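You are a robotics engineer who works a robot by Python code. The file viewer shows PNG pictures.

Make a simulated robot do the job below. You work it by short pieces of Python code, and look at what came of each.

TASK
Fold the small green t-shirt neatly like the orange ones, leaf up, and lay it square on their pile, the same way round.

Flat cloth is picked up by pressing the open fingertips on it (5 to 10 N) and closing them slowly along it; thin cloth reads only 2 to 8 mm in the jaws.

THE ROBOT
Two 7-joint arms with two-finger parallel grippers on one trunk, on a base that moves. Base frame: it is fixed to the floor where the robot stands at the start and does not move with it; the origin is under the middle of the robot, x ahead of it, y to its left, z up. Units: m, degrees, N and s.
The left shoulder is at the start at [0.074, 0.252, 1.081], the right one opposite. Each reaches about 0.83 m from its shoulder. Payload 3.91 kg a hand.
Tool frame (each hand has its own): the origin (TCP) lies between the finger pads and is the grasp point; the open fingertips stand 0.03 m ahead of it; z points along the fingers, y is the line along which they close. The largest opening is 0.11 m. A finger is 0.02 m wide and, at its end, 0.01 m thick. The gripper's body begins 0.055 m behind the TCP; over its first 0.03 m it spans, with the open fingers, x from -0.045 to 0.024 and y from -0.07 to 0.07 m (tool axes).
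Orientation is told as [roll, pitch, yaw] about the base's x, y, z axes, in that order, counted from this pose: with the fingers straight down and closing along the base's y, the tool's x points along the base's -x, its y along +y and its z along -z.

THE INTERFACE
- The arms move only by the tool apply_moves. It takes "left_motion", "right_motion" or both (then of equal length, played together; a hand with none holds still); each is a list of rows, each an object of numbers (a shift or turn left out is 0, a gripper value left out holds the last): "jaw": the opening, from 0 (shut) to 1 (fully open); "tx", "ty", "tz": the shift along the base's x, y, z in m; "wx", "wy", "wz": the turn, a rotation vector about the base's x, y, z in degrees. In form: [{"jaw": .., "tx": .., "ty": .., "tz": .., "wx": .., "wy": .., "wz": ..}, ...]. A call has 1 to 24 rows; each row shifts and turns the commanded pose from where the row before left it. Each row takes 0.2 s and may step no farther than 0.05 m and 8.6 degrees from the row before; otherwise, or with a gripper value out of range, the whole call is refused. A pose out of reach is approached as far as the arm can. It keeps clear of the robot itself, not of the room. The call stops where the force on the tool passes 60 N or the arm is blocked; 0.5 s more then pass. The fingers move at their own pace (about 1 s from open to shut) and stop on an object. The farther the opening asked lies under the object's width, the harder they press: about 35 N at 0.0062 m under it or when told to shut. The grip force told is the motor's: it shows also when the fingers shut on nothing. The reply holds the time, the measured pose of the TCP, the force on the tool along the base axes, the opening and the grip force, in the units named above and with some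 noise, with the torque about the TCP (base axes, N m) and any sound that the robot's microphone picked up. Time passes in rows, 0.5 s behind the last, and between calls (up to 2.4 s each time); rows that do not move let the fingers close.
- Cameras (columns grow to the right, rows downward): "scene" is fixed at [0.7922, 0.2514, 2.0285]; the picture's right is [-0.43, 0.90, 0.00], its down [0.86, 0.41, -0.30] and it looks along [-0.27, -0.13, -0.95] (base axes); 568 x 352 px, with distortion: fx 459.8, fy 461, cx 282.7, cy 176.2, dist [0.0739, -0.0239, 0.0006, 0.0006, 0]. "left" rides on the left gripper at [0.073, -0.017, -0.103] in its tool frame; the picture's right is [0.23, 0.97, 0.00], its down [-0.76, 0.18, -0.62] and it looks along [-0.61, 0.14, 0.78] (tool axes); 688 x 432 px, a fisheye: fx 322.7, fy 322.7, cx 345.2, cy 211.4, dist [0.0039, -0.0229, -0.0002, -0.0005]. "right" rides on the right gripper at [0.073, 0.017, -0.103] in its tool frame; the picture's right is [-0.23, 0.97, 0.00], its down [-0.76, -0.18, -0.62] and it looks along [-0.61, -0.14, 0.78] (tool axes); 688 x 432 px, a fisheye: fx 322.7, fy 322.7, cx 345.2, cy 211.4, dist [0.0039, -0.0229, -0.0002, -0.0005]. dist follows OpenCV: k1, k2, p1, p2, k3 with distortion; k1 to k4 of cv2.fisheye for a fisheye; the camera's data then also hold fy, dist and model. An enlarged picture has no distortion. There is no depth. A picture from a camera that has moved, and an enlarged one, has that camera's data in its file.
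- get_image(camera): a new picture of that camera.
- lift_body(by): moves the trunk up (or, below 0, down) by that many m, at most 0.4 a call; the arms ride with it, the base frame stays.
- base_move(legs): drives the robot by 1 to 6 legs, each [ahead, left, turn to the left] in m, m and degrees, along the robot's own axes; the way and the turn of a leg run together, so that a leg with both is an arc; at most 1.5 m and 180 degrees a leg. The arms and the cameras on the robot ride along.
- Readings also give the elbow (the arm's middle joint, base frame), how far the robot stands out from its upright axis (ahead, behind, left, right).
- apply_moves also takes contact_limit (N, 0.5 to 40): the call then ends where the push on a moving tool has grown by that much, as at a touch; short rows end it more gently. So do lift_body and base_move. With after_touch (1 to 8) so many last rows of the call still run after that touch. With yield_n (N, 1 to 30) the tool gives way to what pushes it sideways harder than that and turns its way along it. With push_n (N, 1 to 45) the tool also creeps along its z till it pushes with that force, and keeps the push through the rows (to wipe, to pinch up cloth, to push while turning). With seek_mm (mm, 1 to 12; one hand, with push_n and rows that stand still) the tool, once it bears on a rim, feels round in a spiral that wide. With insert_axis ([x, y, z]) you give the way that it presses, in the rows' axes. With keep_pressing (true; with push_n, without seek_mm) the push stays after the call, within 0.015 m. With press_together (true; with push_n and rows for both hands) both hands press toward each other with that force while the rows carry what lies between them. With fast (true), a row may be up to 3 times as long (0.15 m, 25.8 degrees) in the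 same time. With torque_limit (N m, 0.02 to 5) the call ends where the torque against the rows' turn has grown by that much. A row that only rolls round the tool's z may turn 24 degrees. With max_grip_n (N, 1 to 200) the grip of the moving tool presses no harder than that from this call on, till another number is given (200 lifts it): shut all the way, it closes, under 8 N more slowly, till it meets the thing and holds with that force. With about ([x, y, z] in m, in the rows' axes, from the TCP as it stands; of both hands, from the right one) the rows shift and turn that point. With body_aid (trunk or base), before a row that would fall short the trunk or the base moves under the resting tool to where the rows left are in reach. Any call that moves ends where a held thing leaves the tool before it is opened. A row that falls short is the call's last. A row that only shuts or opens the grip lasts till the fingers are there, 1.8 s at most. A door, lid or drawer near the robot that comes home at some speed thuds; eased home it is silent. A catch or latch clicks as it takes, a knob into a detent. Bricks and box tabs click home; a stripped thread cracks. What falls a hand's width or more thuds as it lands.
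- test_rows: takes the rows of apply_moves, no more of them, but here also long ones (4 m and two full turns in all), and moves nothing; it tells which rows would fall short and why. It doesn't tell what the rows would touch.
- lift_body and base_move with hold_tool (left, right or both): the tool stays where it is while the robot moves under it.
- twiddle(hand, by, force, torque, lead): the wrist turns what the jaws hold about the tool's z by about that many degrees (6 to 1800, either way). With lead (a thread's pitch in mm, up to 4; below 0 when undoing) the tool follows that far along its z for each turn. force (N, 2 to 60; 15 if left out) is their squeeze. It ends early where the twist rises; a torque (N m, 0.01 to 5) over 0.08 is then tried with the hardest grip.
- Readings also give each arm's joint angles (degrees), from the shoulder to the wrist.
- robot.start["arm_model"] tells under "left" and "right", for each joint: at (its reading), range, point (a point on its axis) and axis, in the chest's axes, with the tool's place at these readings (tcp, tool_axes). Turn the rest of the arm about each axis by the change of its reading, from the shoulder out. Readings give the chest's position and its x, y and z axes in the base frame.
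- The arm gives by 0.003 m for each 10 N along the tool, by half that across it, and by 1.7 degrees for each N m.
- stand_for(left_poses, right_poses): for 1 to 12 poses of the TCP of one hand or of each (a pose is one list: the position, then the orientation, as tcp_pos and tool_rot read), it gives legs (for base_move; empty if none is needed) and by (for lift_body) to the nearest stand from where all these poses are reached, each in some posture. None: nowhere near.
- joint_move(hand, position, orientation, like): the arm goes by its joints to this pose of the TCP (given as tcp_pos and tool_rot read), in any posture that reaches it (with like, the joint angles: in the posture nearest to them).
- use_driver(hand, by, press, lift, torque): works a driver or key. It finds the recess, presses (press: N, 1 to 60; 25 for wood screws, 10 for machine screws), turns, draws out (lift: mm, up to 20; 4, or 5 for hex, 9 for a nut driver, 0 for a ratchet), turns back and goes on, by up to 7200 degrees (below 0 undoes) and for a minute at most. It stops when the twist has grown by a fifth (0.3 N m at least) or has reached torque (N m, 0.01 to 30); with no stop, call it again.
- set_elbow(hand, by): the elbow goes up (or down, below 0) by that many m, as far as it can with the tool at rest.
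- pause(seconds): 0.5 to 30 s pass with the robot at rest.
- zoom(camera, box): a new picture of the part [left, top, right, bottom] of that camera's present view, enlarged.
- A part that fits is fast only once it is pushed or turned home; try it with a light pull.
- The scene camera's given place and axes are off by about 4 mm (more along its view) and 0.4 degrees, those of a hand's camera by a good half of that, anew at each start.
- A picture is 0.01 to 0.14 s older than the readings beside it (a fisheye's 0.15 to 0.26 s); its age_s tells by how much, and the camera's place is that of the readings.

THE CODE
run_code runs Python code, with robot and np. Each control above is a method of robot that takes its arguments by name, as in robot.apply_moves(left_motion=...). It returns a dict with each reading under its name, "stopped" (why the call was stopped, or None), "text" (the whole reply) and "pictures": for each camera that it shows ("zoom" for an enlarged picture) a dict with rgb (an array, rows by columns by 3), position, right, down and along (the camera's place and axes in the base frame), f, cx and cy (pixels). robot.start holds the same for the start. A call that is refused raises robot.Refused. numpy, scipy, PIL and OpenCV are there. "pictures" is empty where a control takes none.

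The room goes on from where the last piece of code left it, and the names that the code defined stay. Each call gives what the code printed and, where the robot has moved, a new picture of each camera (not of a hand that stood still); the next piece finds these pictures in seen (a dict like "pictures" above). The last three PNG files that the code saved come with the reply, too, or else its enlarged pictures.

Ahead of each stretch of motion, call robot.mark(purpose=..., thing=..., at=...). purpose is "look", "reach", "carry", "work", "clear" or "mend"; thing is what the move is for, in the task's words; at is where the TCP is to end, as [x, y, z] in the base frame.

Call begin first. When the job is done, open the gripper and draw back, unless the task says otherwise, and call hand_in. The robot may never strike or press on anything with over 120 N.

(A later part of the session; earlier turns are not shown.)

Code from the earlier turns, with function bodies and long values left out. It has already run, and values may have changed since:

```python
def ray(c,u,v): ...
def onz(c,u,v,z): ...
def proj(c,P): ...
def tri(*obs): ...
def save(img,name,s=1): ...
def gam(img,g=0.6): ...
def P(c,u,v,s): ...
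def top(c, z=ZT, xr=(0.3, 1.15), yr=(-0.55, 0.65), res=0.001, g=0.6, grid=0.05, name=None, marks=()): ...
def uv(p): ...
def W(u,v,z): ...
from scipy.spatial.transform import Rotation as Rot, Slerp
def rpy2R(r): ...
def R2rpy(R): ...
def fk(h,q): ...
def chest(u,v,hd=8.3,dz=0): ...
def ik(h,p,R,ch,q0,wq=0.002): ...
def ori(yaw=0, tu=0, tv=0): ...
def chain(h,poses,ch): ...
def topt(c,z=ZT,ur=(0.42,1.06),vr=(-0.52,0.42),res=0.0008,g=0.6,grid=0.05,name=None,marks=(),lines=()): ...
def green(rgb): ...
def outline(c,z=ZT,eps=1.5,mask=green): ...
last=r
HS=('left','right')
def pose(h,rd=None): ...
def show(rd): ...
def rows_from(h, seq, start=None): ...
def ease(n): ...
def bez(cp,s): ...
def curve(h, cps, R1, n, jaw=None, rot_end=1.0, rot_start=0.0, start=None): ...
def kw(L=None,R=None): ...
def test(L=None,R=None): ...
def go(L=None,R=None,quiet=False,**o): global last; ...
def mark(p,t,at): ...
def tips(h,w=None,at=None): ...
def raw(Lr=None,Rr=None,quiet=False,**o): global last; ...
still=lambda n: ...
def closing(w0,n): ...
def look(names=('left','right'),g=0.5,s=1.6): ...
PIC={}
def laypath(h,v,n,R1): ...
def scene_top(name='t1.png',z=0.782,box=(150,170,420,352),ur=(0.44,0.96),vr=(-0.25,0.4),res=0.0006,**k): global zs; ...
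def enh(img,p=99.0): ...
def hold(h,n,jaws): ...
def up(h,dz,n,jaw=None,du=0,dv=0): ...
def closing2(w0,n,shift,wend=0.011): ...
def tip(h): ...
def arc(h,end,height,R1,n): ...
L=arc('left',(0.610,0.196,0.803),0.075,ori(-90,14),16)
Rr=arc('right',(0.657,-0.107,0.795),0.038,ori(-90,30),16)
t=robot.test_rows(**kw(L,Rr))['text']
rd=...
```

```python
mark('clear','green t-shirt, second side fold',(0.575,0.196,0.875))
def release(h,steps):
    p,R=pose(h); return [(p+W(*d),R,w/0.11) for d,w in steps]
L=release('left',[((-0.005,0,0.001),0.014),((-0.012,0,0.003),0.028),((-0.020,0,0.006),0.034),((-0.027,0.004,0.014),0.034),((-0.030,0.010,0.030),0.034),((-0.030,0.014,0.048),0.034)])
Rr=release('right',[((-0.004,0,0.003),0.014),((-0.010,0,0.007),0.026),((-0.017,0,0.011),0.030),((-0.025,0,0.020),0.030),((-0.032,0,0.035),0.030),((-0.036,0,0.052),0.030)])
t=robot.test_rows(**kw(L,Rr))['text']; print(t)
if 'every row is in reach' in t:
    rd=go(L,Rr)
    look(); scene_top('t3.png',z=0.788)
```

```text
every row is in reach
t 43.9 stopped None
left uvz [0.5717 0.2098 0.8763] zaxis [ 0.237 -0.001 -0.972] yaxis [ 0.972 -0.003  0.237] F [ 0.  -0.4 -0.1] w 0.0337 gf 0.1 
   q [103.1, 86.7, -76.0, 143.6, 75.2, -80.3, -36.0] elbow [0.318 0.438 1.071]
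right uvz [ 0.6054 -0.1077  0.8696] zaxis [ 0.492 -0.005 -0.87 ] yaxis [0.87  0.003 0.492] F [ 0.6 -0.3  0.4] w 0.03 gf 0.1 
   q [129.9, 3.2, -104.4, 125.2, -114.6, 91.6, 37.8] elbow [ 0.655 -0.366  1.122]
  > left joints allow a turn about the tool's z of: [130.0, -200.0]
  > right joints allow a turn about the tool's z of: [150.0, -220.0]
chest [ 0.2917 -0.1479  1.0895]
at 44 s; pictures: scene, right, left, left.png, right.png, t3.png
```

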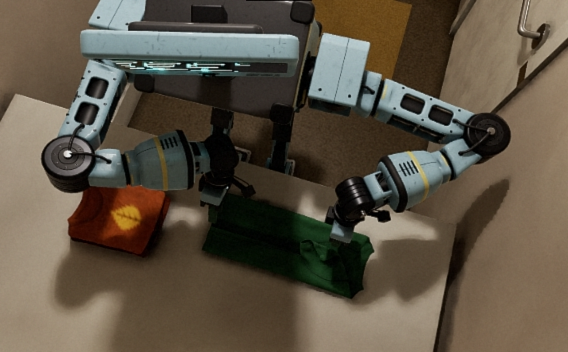

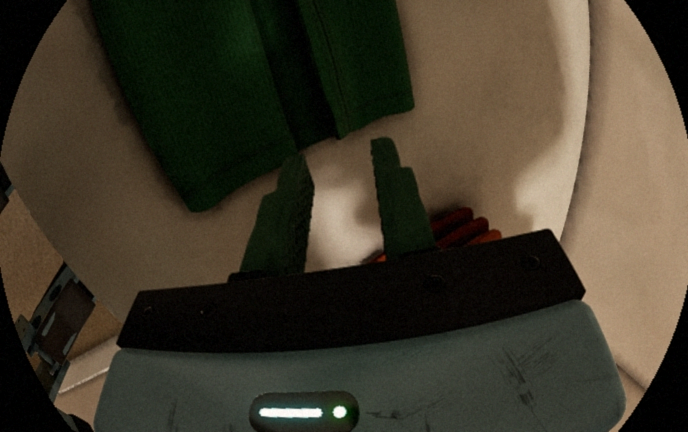

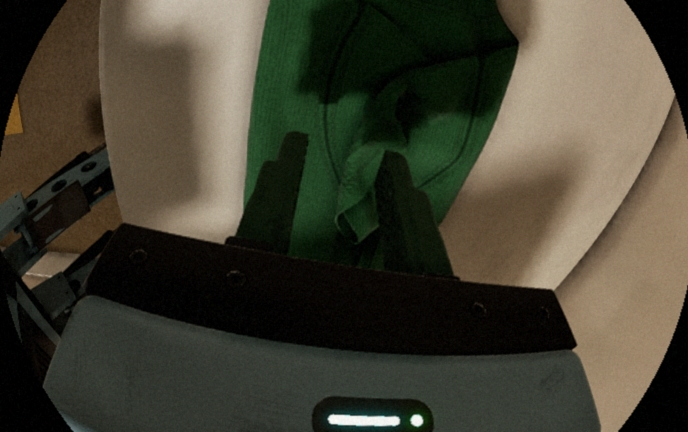

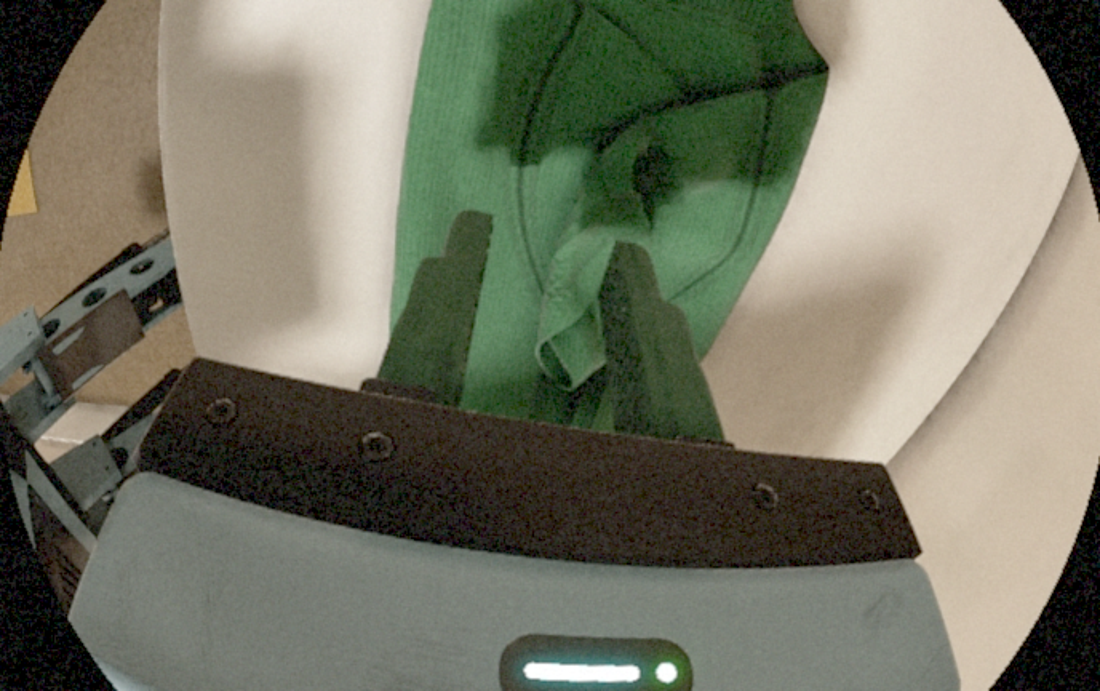

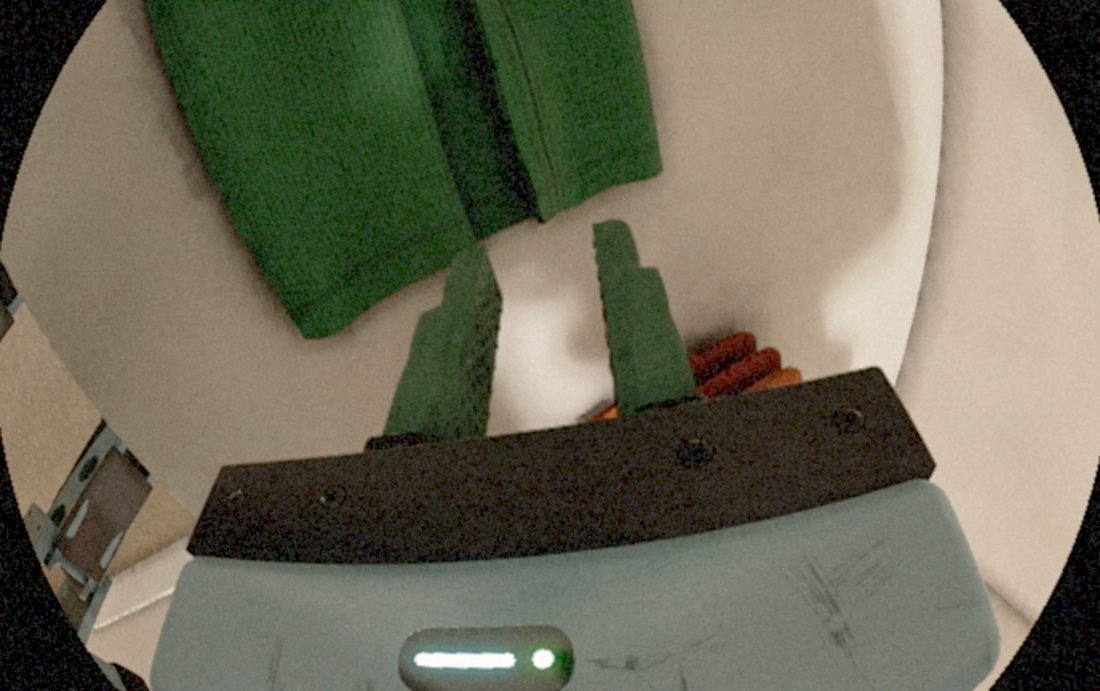

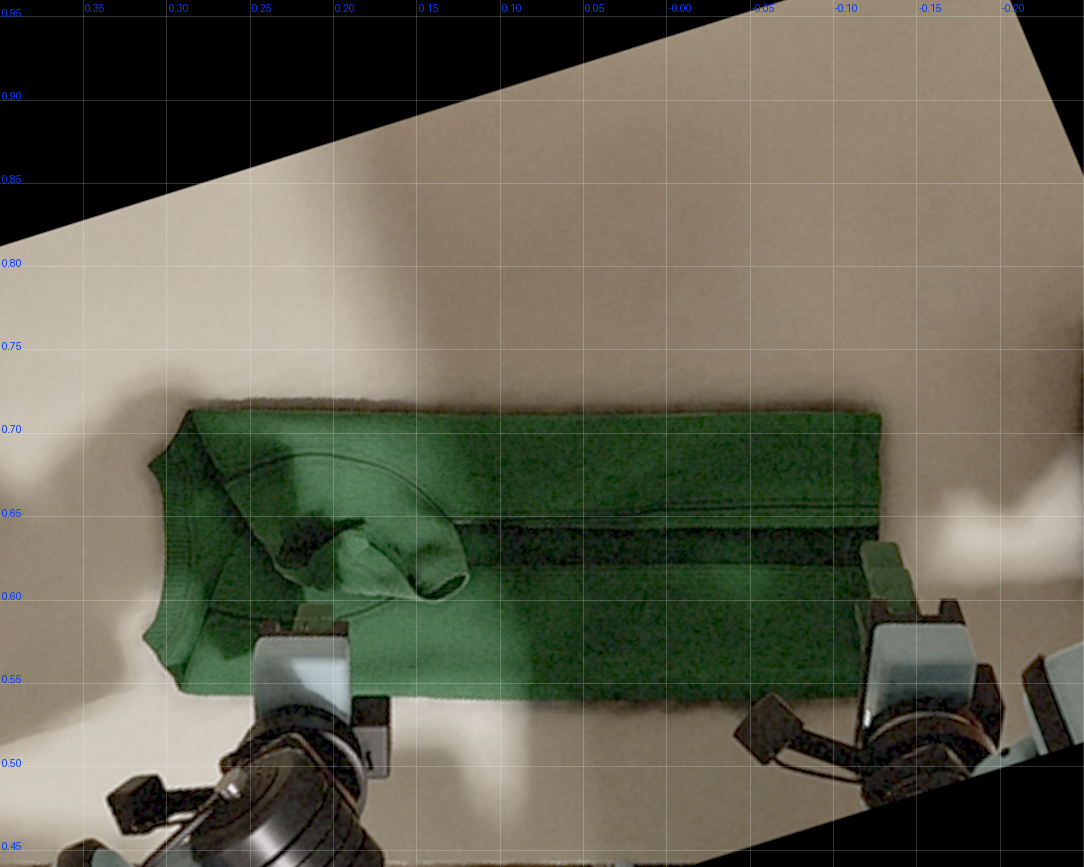

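```python
a=robot.zoom(camera='scene',box=[290,225,380,300])['pictures']['zoom']
c=robot.zoom(camera='left',box=[290,50,470,260])['pictures']['zoom']
save(enh(a['rgb']),'a.png',2);save(enh(c['rgb'],97),'c.png',1.6)
topt(a,0.795,ur=(0.52,0.73),vr=(0.08,0.33),res=0.00025,grid=0.02,name='t1.png',g=0.45);
```

```text
at 44 s; pictures: a.png, c.png, t1.png
```

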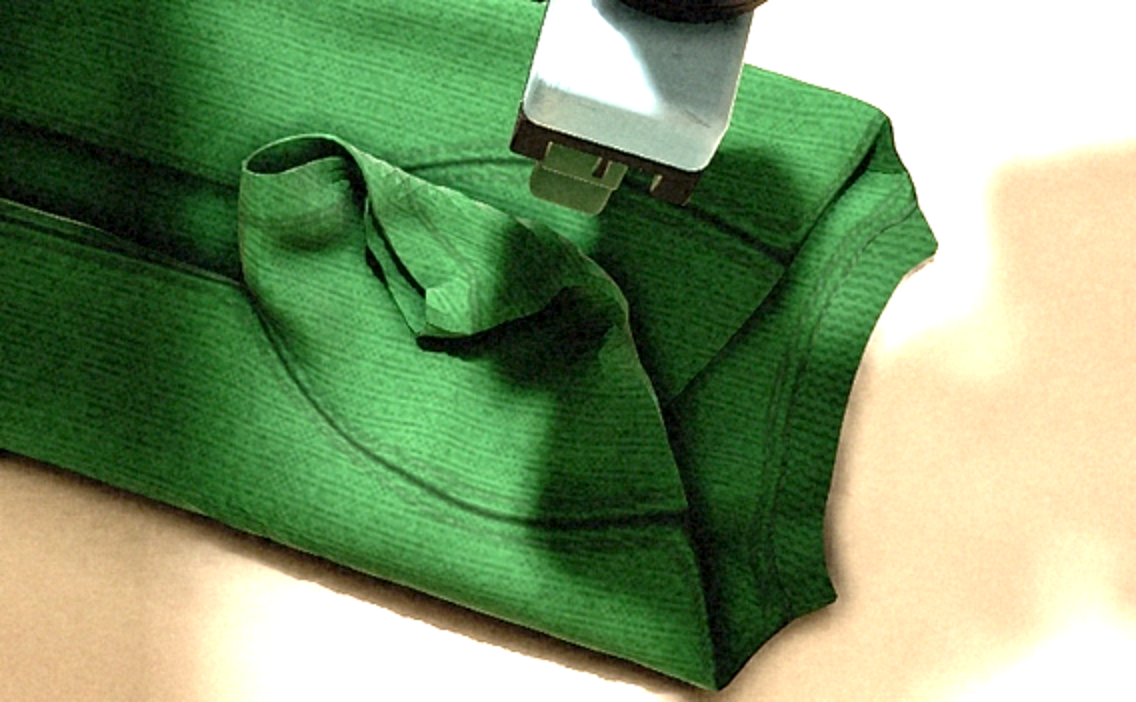

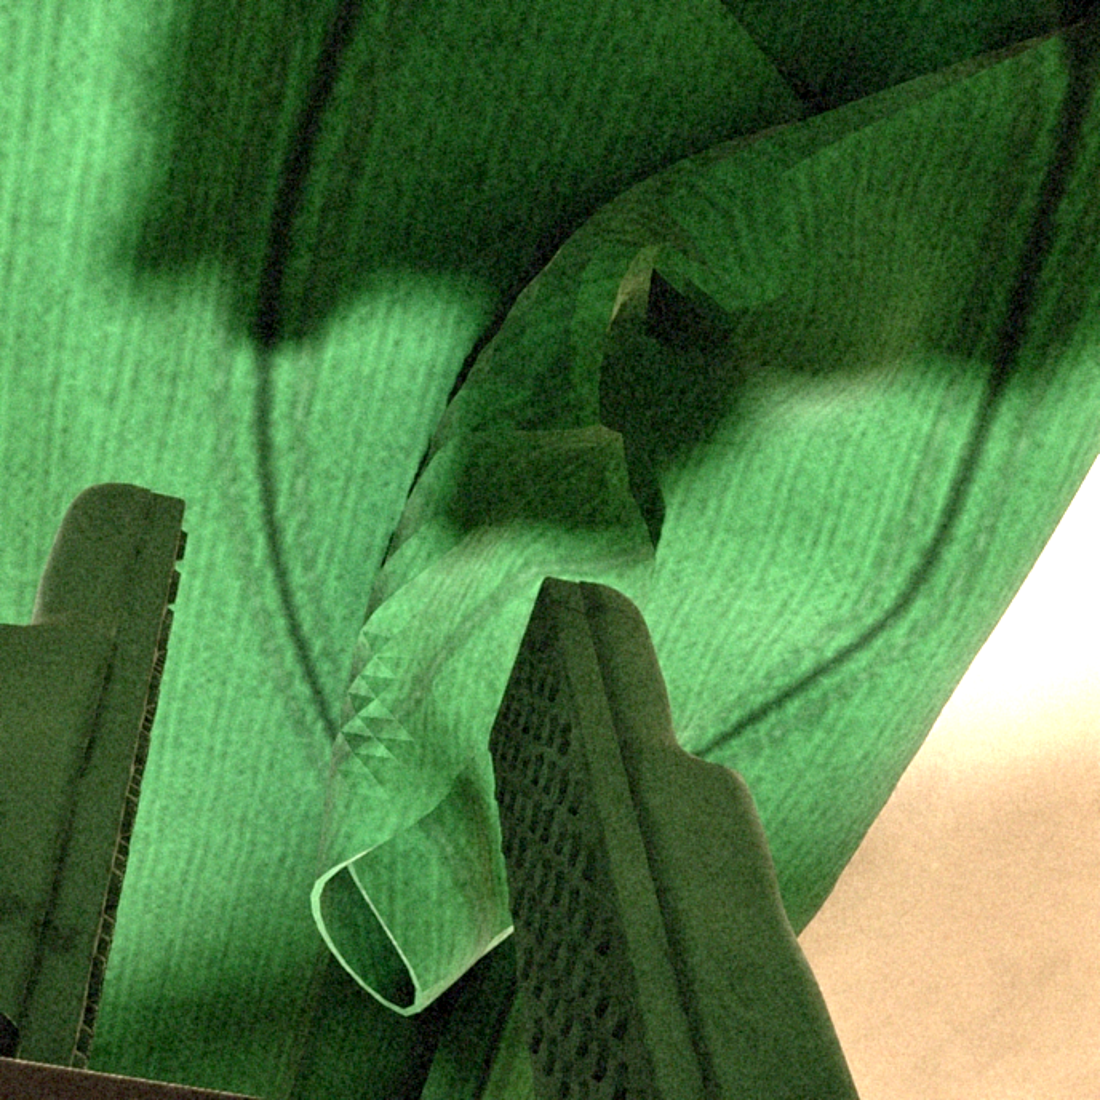

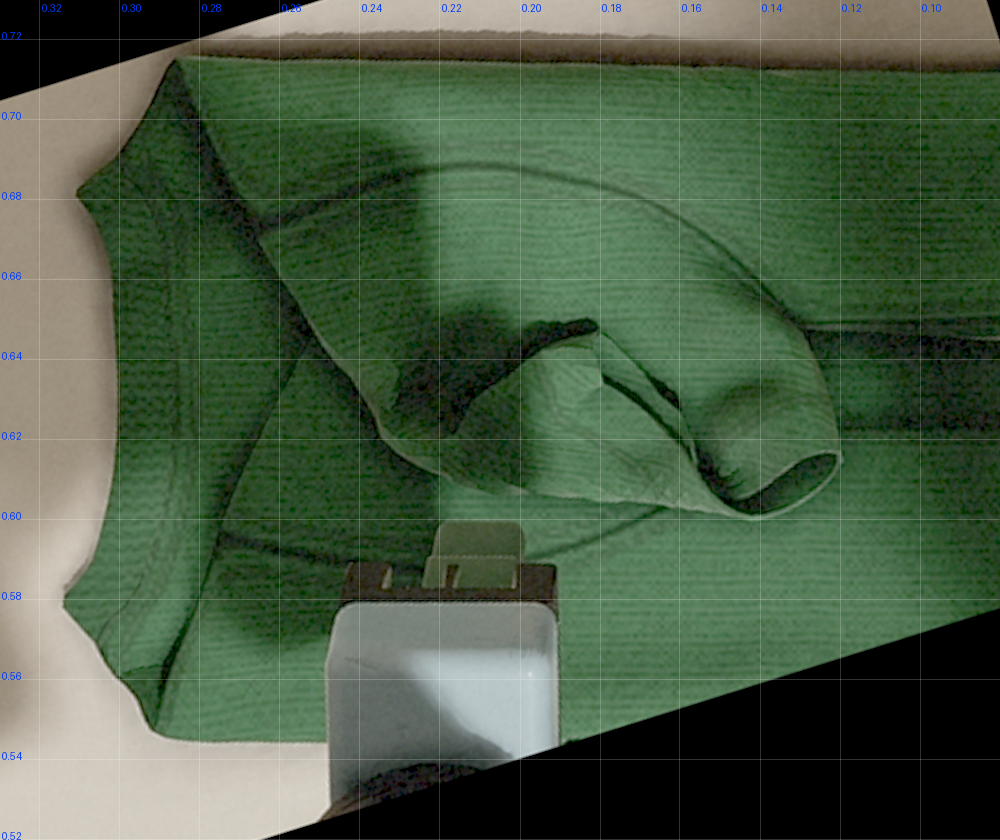

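```python
for n,(pa,pc) in {'low corner':((243,170),(412,1013)),'tip':((425,337),(657,548)),'crease':((560,292),(652,248)),'seam':((688,514),(1075,35)),'loop':((320,137),(315,885))}.items():
    p,e=tri(P(a,*pa,2),P(c,*pc,1.6)); print(n,uv(p),e)
```

```text
low corner [0.6192 0.1199 0.813 ] [0.0011, 0.0011]
tip [0.6474 0.1866 0.7813] [0.004, 0.004]
crease [0.626  0.2254 0.784 ] [0.01, 0.01]
seam [0.672  0.2681 0.7922] [0.0016, 0.0016]
loop [0.6016 0.1377 0.8019] [0.0015, 0.0015]
at 44 s; pictures: none, as the robot has not moved
```

```python
def tcp_for(t,R): return uv(W(*t)-0.03*R[:,2])
ch=(np.array(last['chest position']),np.array(last['chest axes']).T)
q=np.array(last['right_joint angles'],float)
for yaw in (-60,-30,0): q=ik('right',W(0.565,-0.11,0.83),ori(yaw,8),ch,q)[0]
for v in (-0.1,-0.05,0,0.03,0.06,0.09):
    q,e,er,el=ik('right',W(0.56,v,0.812),ori(0,8,-10),ch,q); print(v,np.round(q),round(e,4),round(er,1),el)
RL=ori(-180,-10)
L=curve('left',[(0.63,0.2,0.89),(0.68,0.19,0.875),tcp_for((0.672,0.189,0.818),RL)],RL,14,jaw=0.008/0.11)
RR=ori(0,8)
Rr=curve('right',[(0.58,-0.115,0.88),tcp_for((0.565,-0.12,0.822),RR)],RR,14,jaw=0.04/0.11)
t=robot.test_rows(**kw(L,Rr))['text']; print(t)
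print(max(np.linalg.norm([r_['wx'],r_['wy'],r_['wz']]) for r_ in rows_from('left',L)+rows_from('right',Rr)))
```

```text
-0.1 [ 126.   -3. -109.  114.  -95.   83.  -60.] 0.0 0.0 [ 0.6523 -0.333   1.1   ]
-0.05 [ 125.  -10. -107.  104.  -93.   84.  -62.] 0.0 0.0 [ 0.6412 -0.2903  1.0928]
0 [ 124.  -18. -106.   93.  -91.   86.  -66.] 0.0 0.0 [ 0.6241 -0.2489  1.0851]
0.03 [ 105.  -20.  -92.   85. -110.  104.  -72.] 0.0001 0.0 [ 0.6057 -0.2376  0.9941]
0.06 [ 103.  -20.  -90.   84. -113.  102.  -74.] 0.0157 4.2 [ 0.6026 -0.2378  0.9844]
0.09 [ 103.  -20.  -90.   83. -113.   97.  -75.] 0.0311 8.4 [ 0.6034 -0.2377  0.9868]
every row is in reach
8.20040983829314
at 44 s; pictures: scene
```

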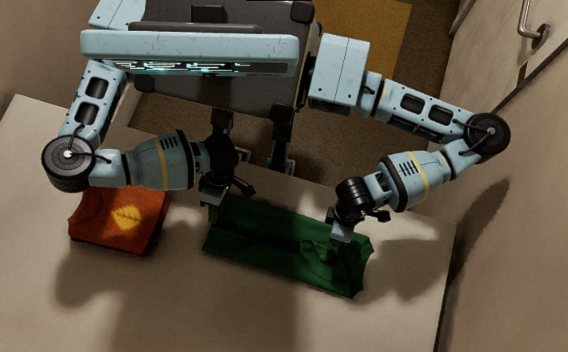

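```python
mark('mend','green t-shirt, curled sleeve tip',tcp_for((0.672,0.189,0.80),RL))
c_old=c
rd=go(L,Rr)
c2=robot.zoom(camera='left',box=[200,70,480,280])['pictures']['zoom']
save(enh(c2['rgb'],97),'c.png',1.6)
look(('left','right'))
```

```text
t 47.2 stopped None
left uvz [0.6779 0.1898 0.8466] zaxis [-0.179 -0.005 -0.984] yaxis [-0.003 -1.     0.005] F [0.1 0.1 0. ] w 0.0073 gf 0.1 
   q [108.3, 58.2, -80.2, 107.0, 90.4, -97.7, -135.2] elbow [0.471 0.384 1.034]
right uvz [ 0.5614 -0.119   0.8515] zaxis [ 0.141  0.007 -0.99 ] yaxis [-0.001  1.     0.007] F [ 4.1 -1.  -0.2] w 0.0399 gf 0.1 
   q [134.8, 6.5, -106.8, 125.0, -95.0, 73.8, -57.9] elbow [ 0.653 -0.386  1.144]
  > left joints allow a turn about the tool's z of: [30.0, -300.0]
  > right joints allow a turn about the tool's z of: [230.0, -110.0]
chest [ 0.2923 -0.1476  1.0854]
at 47 s; pictures: scene, right, left, c.png, left.png, right.png
```

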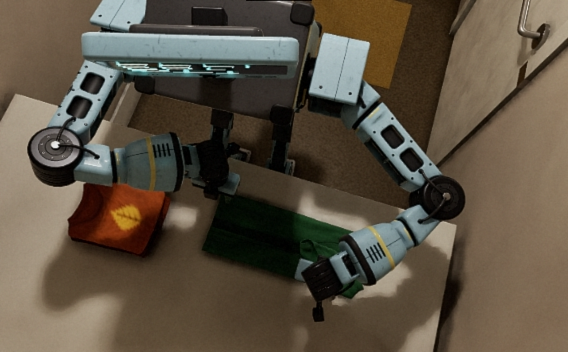

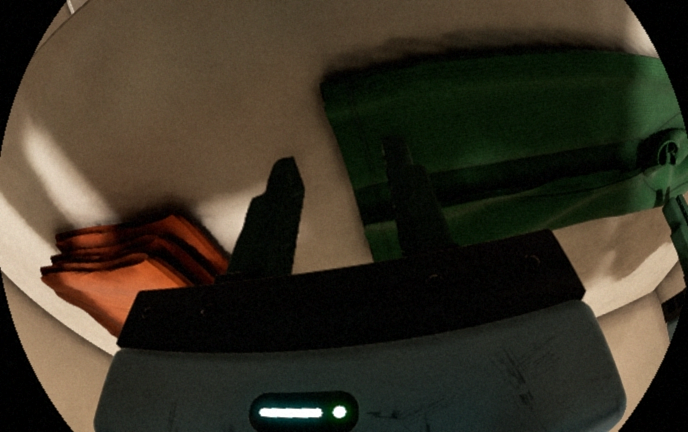

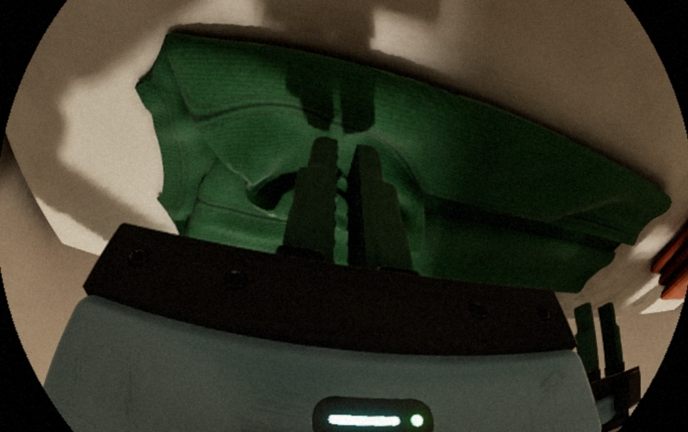

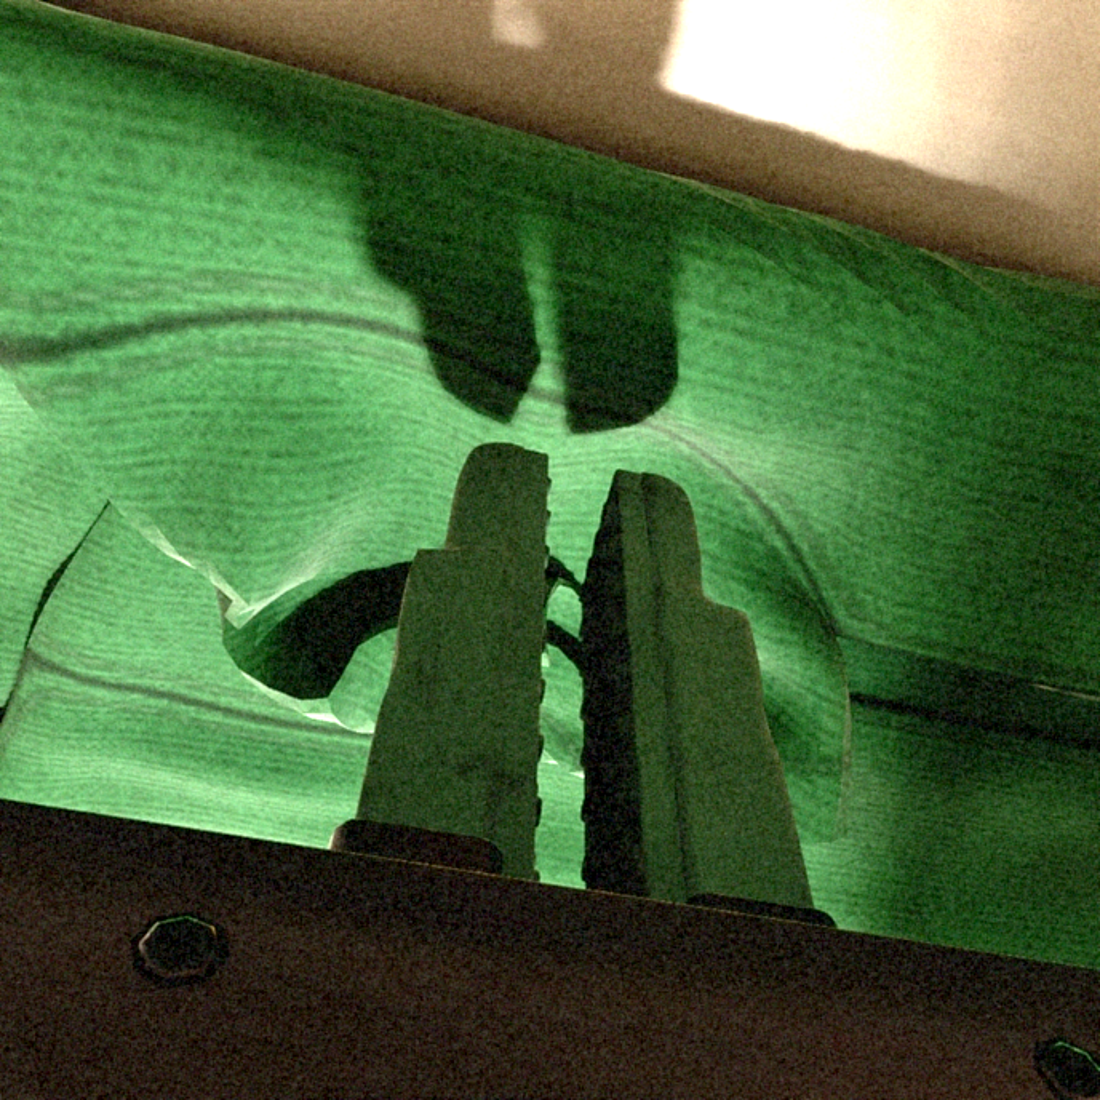

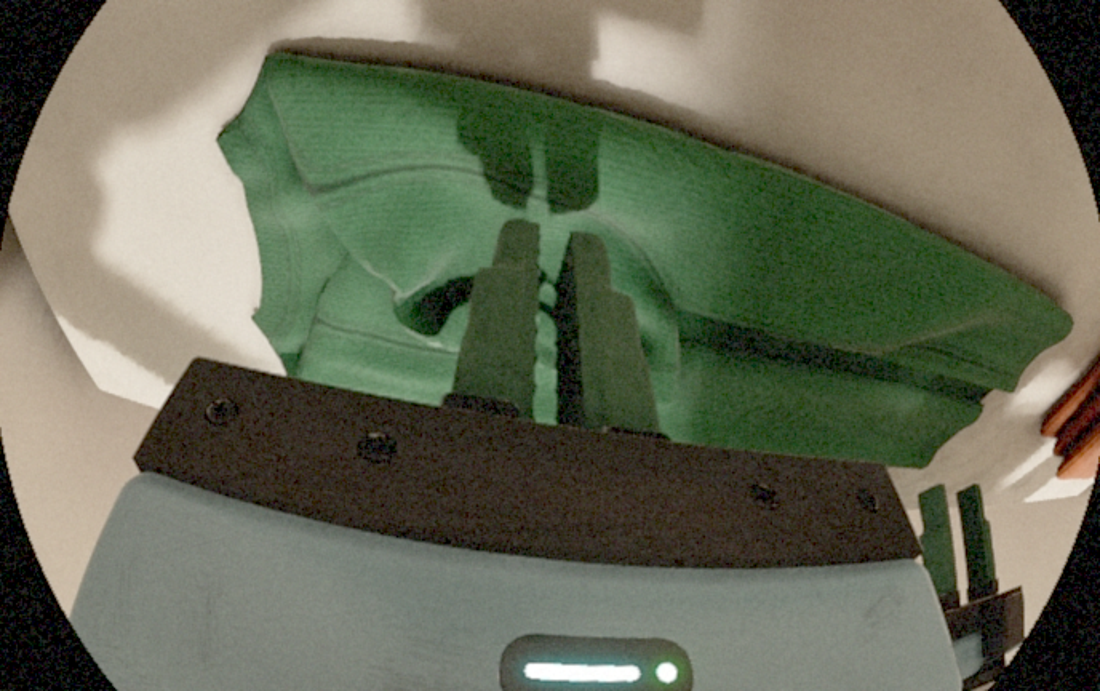

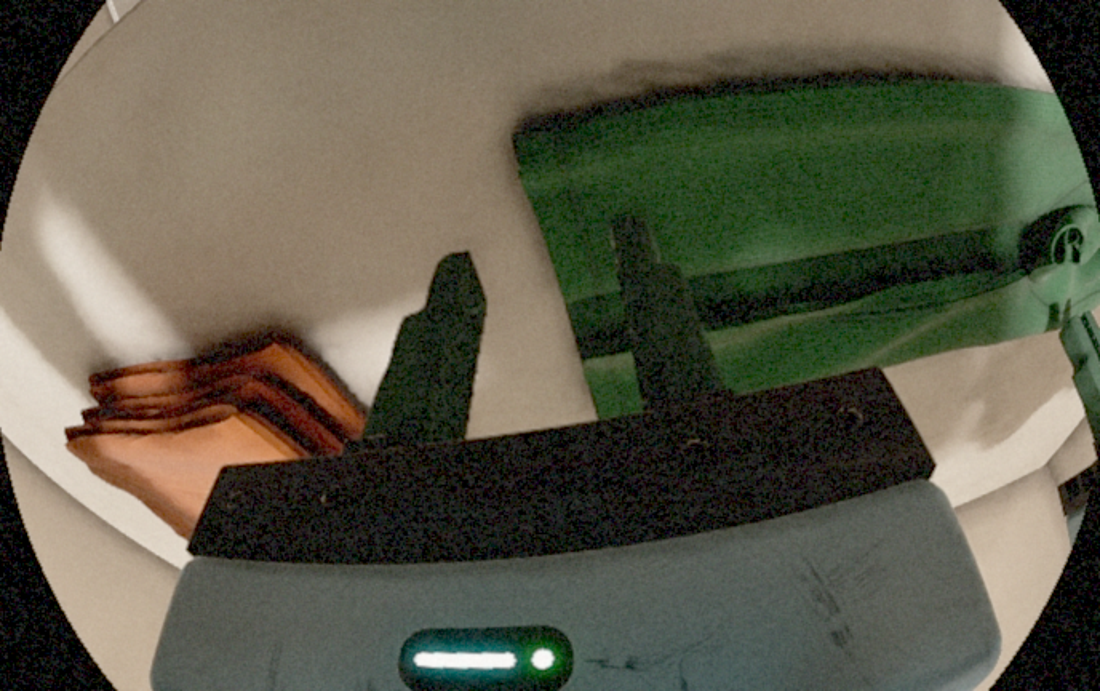

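```python
for n,o in {'low corner':[P(c2,838,840,1.6),P(c_old,412,1013,1.6)],'low corner sc':[P(c2,838,840,1.6),P(a,243,170,2)],
 'armpit sc':[P(c2,838,632,1.6),P(a,245,288,2)],'tip sc':[P(c2,548,560,1.6),P(a,425,337,2)],'tip top sc':[P(c2,548,640,1.6),P(a,440,330,2)],
 'crest':[P(c2,325,697,1.6),P(c_old,652,248,1.6)],'crest sc':[P(c2,325,697,1.6),P(a,570,290,2)],'seam':[P(c2,0,357,1.6),P(c_old,1075,35,1.6)],
 'seam1':[P(c2,28,652,1.6),P(a,787,262,2)]}.items():
    p,e=tri(*o); print(n,uv(p),e)
# armhole seam of the upper sleeve, curve against curve
s_old=[(1030,215),(1003,380),(970,490),(920,580),(820,670),(700,750)]
s_new=[(130,335),(270,315),(400,332),(540,388),(660,420),(740,480),(800,570)]
for z in (0.785,0.79,0.795,0.80,0.805):
    A1=np.array([uv(onz(*P(c_old,*p,1.6),z))[:2] for p in s_old]); A2=np.array([uv(onz(*P(c2,*p,1.6),z))[:2] for p in s_new])
    print(z,[(v,round(np.interp(v,A1[::-1,1],A1[::-1,0]),4),round(np.interp(v,A2[::-1,1],A2[::-1,0]),4)) for v in (0.23,0.21,0.19,0.175)])
print(tip('left'))
```

```text
low corner [0.6147 0.127  0.8194] [0.001, 0.001]
low corner sc [0.6189 0.1246 0.8196] [0.0047, 0.0047]
armpit sc [0.6468 0.1339 0.7959] [0.0042, 0.0042]
tip sc [0.6459 0.1862 0.7927] [0.0034, 0.0034]
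tip top sc [0.6459 0.1871 0.8121] [0.0016, 0.0016]
crest [0.6178 0.2314 0.8056] [0.0086, 0.0086]
crest sc [0.6253 0.2195 0.8146] [0.0026, 0.0026]
seam [0.6676 0.2713 0.7991] [0.0012, 0.0012]
seam1 [0.5968 0.2778 0.7931] [0.003, 0.003]
0.785 [(0.23, np.float64(0.6912), np.float64(0.6756)), (0.21, np.float64(0.6968), np.float64(0.6749)), (0.19, np.float64(0.6963), np.float64(0.6721)), (0.175, np.float64(0.6877), np.float64(0.6702))]
0.79 [(0.23, np.float64(0.6875), np.float64(0.6786)), (0.21, np.float64(0.6928), np.float64(0.6781)), (0.19, np.float64(0.6904), np.float64(0.6752)), (0.175, np.float64(0.6817), np.float64(0.673))]
0.795 [(0.23, np.float64(0.6838), np.float64(0.6817)), (0.21, np.float64(0.6885), np.float64(0.6812)), (0.19, np.float64(0.6846), np.float64(0.6784)), (0.175, np.float64(0.6749), np.float64(0.6757))]
0.8 [(0.23, np.float64(0.6801), np.float64(0.6847)), (0.21, np.float64(0.684), np.float64(0.6844)), (0.19, np.float64(0.6788), np.float64(0.6816)), (0.175, np.float64(0.6681), np.float64(0.6785))]
0.805 [(0.23, np.float64(0.6762), np.float64(0.6877)), (0.21, np.float64(0.6795), np.float64(0.6875)), (0.19, np.float64(0.6729), np.float64(0.6848)), (0.175, np.float64(0.6613), np.float64(0.6812))]
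[0.6725 0.1897 0.8171]
at 47 s; pictures: none, as the robot has not moved
```

```python
pts_=[(0.668,0.809),(0.661,0.803),(0.651,0.8015),(0.640,0.8015),(0.628,0.8015),(0.616,0.8015),(0.604,0.8015),(0.592,0.8015),(0.580,0.802),(0.569,0.805),(0.560,0.814),(0.556,0.830),(0.560,0.848)]
L=[(W(*tcp_for((u_,0.188,z_),RL)),RL,None) for u_,z_ in pts_]
t=robot.test_rows(**kw(L,None))['text']; print(t)
if 'every row is in reach' in t:
    rd=go(L,None)
    look(('left',)); scene_top('t3.png',z=0.79)
```

```text
every row is in reach
t 50.2 stopped None
left uvz [0.5649 0.1879 0.8779] zaxis [-0.172  0.005 -0.985] yaxis [-0.001 -1.    -0.005] F [ 0.2  0.2 -0.2] w 0.0073 gf 0.0 
   q [106.6, 72.7, -75.4, 132.1, 95.0, -99.0, -124.2] elbow [0.397 0.421 1.05 ]
right uvz [ 0.5616 -0.1191  0.8514] zaxis [ 0.141  0.007 -0.99 ] yaxis [0.001 1.    0.007] F [ 3.6 -1.  -0.1] w 0.0399 gf 0.1 
   q [134.8, 6.5, -106.9, 125.0, -95.0, 73.8, -57.7] elbow [ 0.653 -0.386  1.143]
  > left joints allow a turn about the tool's z of: [40.0, -290.0]
chest [ 0.2925 -0.1478  1.0854]
at 50 s; pictures: scene, left, left.png, t3.png
```

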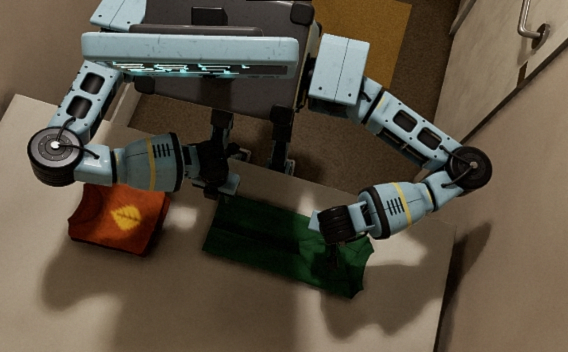

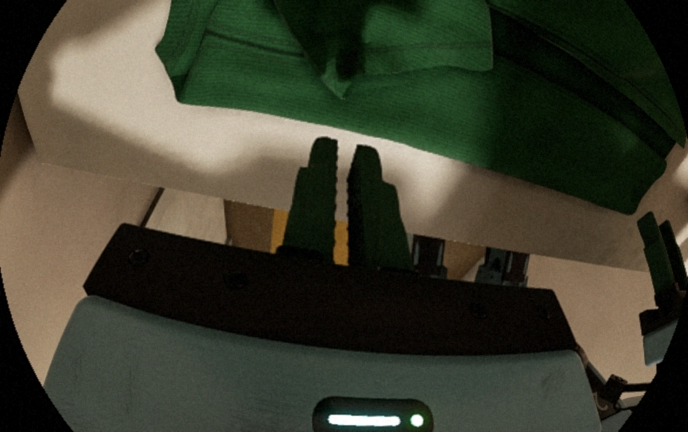

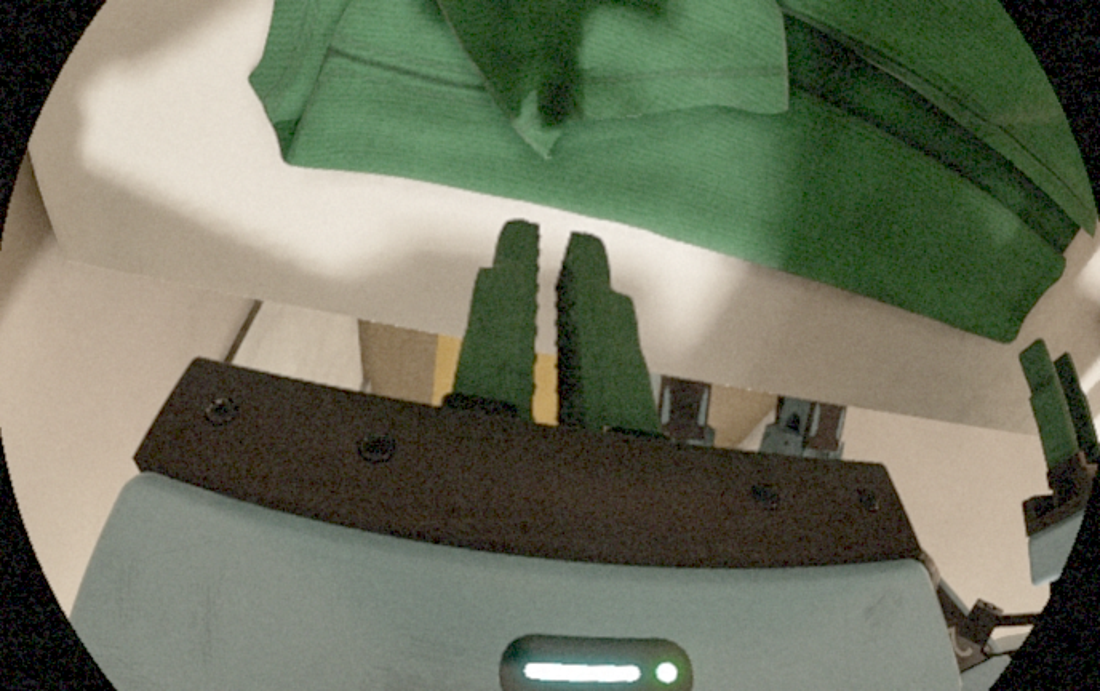

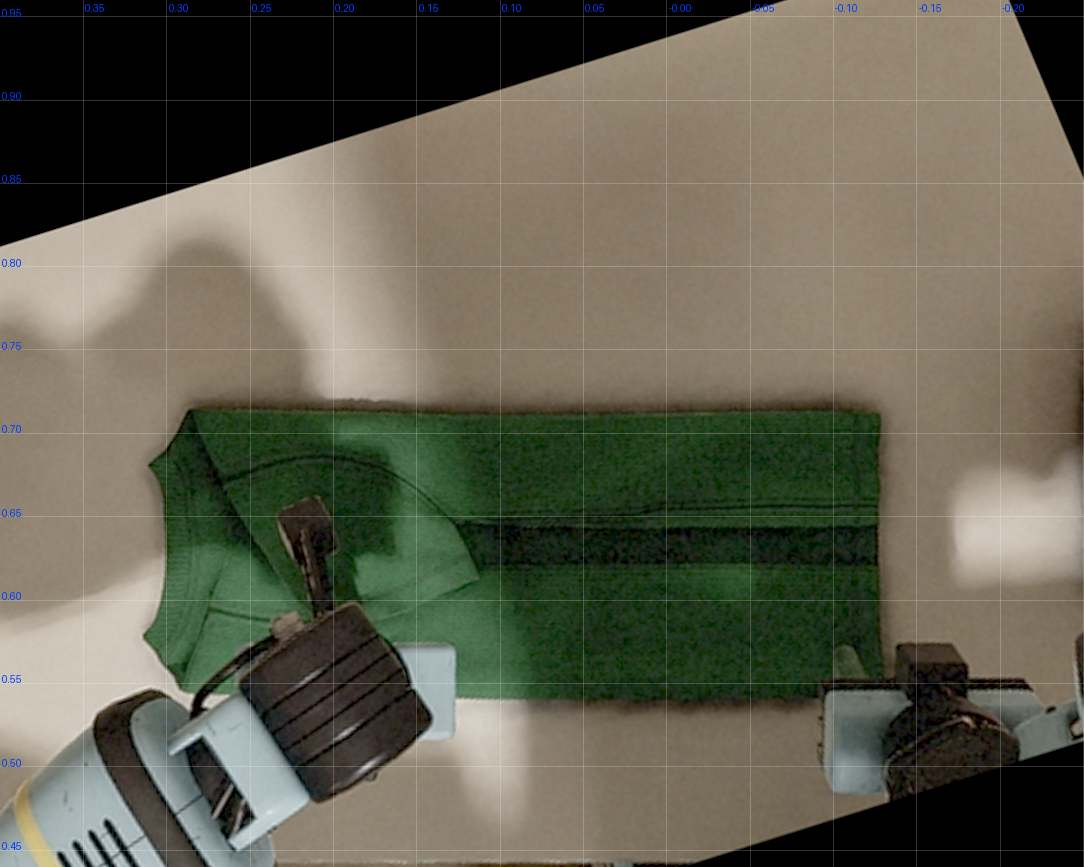

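```python
mark('reach','green t-shirt, both hem corners',(0.68,-0.103,0.812))
RL=ori(-180,-8)
L=curve('left',[(0.66,0.13,0.89),(0.685,-0.09,0.885),tcp_for((0.677,-0.103,0.812),RL)],RL,13,jaw=0.036/0.11)
t=robot.test_rows(**kw(L,None))['text']; print(t)
if 'every row is in reach' in t:
    rd=go(L,None)
    for h in HS: PIC[h]=robot.get_image(camera=h)['pictures'][h]
    topt(PIC['left'],0.787,ur=(0.5,0.76),vr=(-0.18,0.02),res=0.0003,grid=0.01,name='t1.png',lines=tips('left'),g=0.4)
    topt(PIC['right'],0.787,ur=(0.5,0.76),vr=(-0.18,0.02),res=0.0003,grid=0.01,name='t2.png',lines=tips('right'),g=0.4)
    scene_top('t3.png',z=0.79)
```

```text
every row is in reach
t 53.3 stopped None
left uvz [ 0.6807 -0.1035  0.8412] zaxis [-0.139 -0.003 -0.99 ] yaxis [ 0.    -1.     0.003] F [ 0.4 -0.1  0.1] w 0.0363 gf 0.0 
   q [109.6, 16.1, -83.4, 98.1, 86.9, -96.3, -102.1] elbow [0.61 0.19 1.01]
right uvz [ 0.5615 -0.1191  0.8515] zaxis [ 0.141  0.007 -0.99 ] yaxis [0.001 1.    0.007] F [ 3.7 -1.  -0.3] w 0.0399 gf 0.1 
   q [134.9, 6.6, -106.7, 125.1, -94.9, 73.9, -57.8] elbow [ 0.653 -0.386  1.143]
  > left joints allow a turn about the tool's z of: [70.0, -270.0]
chest [ 0.2927 -0.1479  1.0845]
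at 53 s; pictures: scene, left, t1.png, t2.png, t3.png
```

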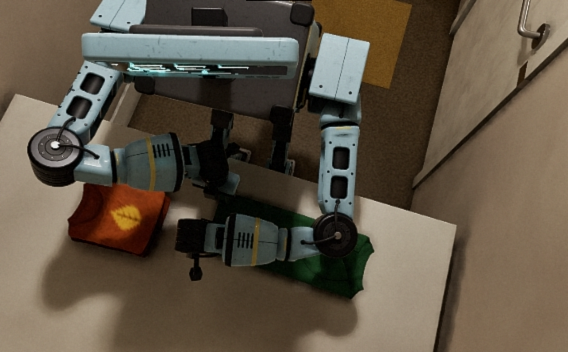

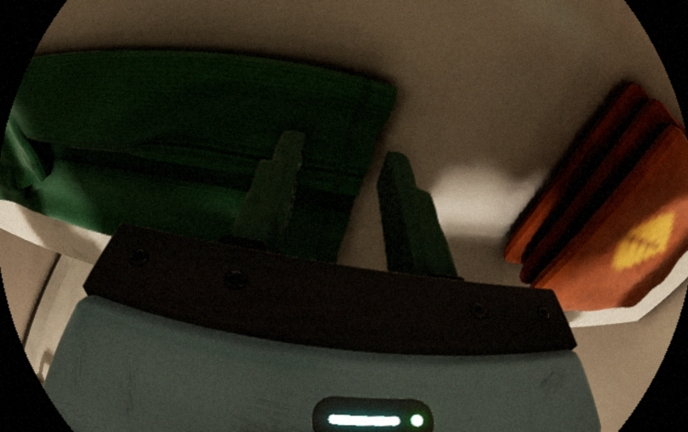

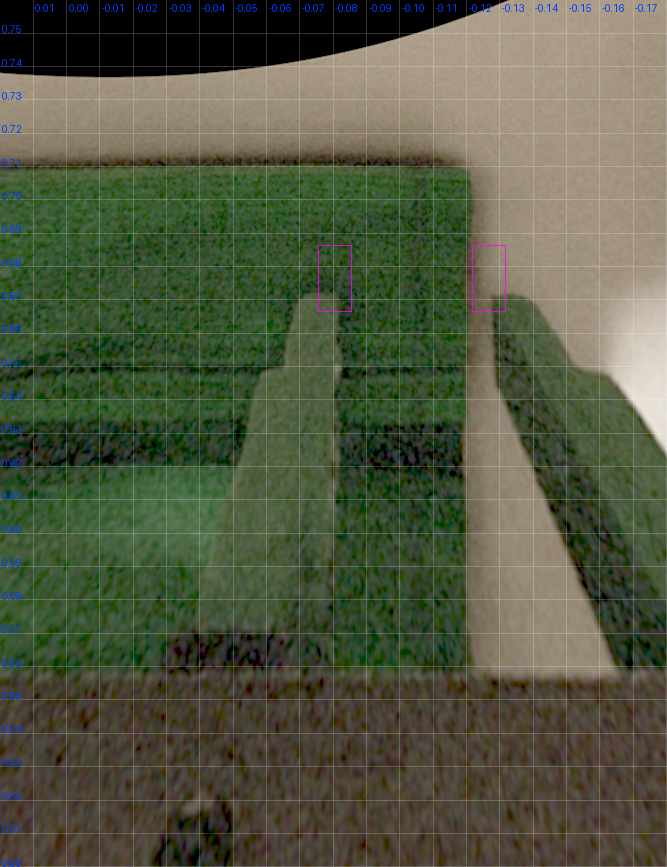

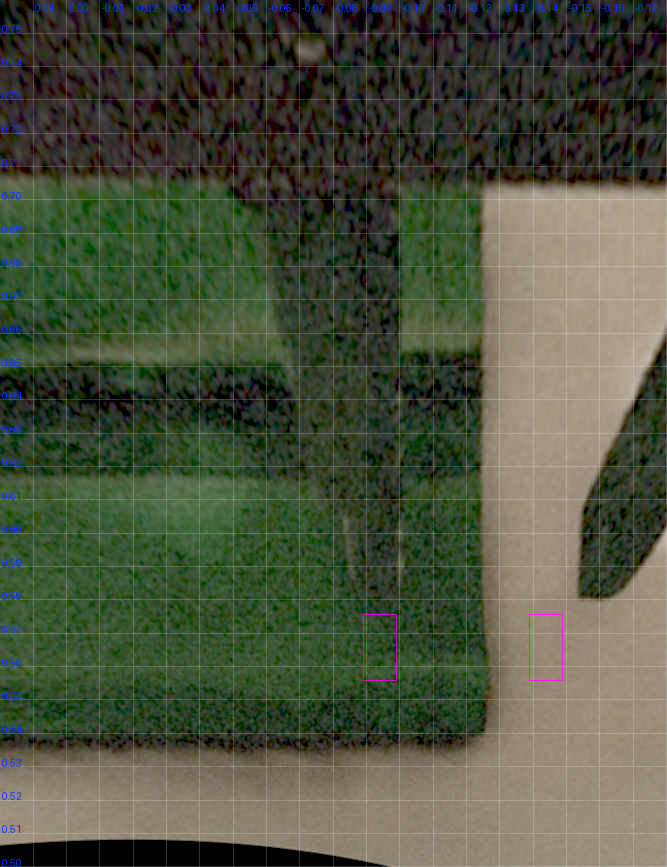

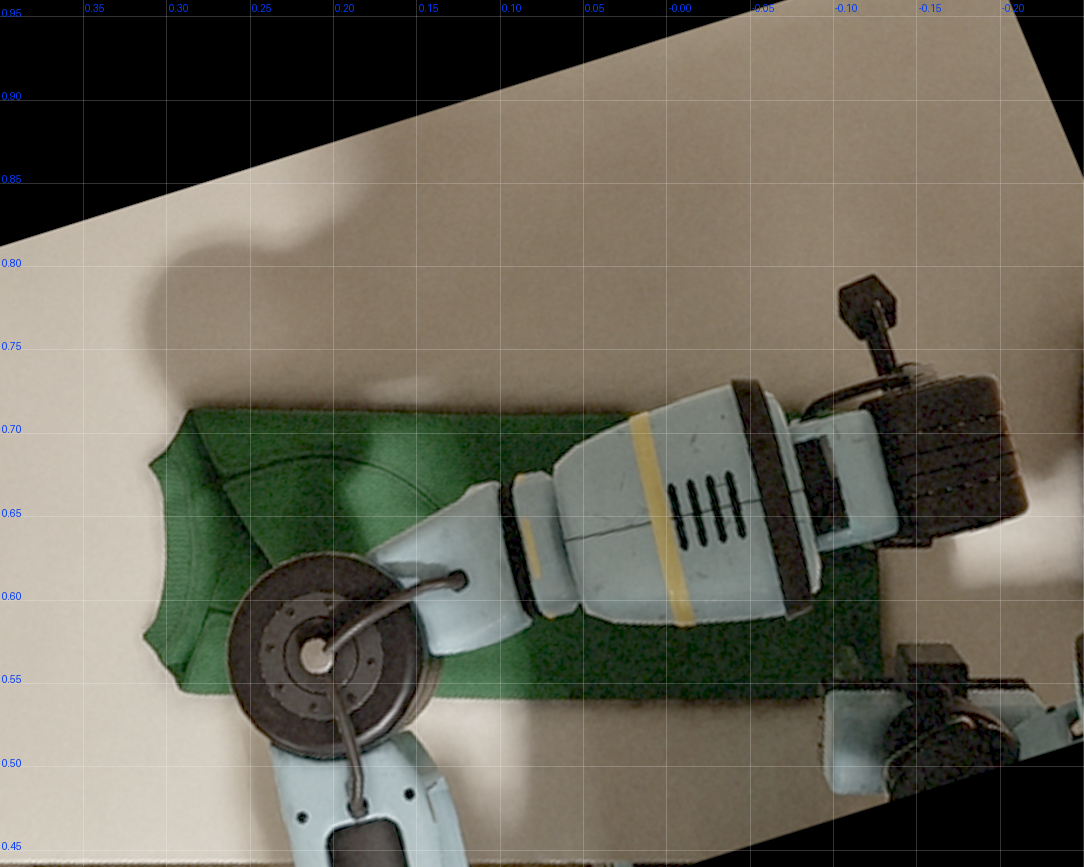

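```python
L=curve('left',[tcp_for((0.678,-0.097,0.80),RL),tcp_for((0.678,-0.097,0.787),RL)],RL,6,jaw=0.036/0.11)
Rr=curve('right',[tcp_for((0.570,-0.102,0.805),RR),tcp_for((0.570,-0.102,0.786),RR)],RR,6,jaw=0.036/0.11)
rd=go(L,Rr)
rd=raw(still(7),still(7),push_n=8)
print(tip('left'),tip('right'))
look()
```

```text
t 55.0 stopped None
left uvz [ 0.6822 -0.0962  0.8177] zaxis [-0.137 -0.003 -0.991] yaxis [-0.001 -1.     0.003] F [0.2 0.1 0.3] w 0.0363 gf 0.0 
   q [108.0, 17.3, -85.7, 97.8, 85.1, -93.7, -103.6] elbow [0.606 0.196 1.002]
right uvz [ 0.5655 -0.102   0.816 ] zaxis [ 0.143 -0.003 -0.99 ] yaxis [ 0.     1.    -0.003] F [ 3.5 -1.3  0. ] w 0.036 gf 0.1 
   q [130.7, 2.5, -110.3, 120.1, -99.2, 72.6, -57.4] elbow [ 0.656 -0.364  1.119]
  > left joints allow a turn about the tool's z of: [60.0, -280.0]
  > right joints allow a turn about the tool's z of: [240.0, -110.0]
chest [ 0.2922 -0.1479  1.0859]
t 56.5 stopped None
left uvz [ 0.6814 -0.0967  0.8136] zaxis [-0.136  0.003 -0.991] yaxis [-0.    -1.    -0.003] F [2.  0.4 6.8] w 0.0363 gf 0.1 
   q [107.7, 17.1, -86.0, 97.6, 84.5, -93.6, -103.5] elbow [0.605 0.195 1.   ]
right uvz [ 0.5656 -0.1018  0.8131] zaxis [ 0.141 -0.003 -0.99 ] yaxis [ 0.     1.    -0.003] F [ 2.6 -2.1  8.6] w 0.036 gf 0.4 
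   q [130.3, 2.4, -110.6, 119.8, -99.4, 72.5, -57.6] elbow [ 0.656 -0.362  1.117]
  > left joints allow a turn about the tool's z of: [60.0, -280.0]
  > right joints allow a turn about the tool's z of: [240.0, -110.0]
chest [ 0.2917 -0.1481  1.0859]
[ 0.6773 -0.0966  0.7839] [ 0.5699 -0.1019  0.7834]
at 57 s; pictures: scene, right, left, left.png, right.png
```

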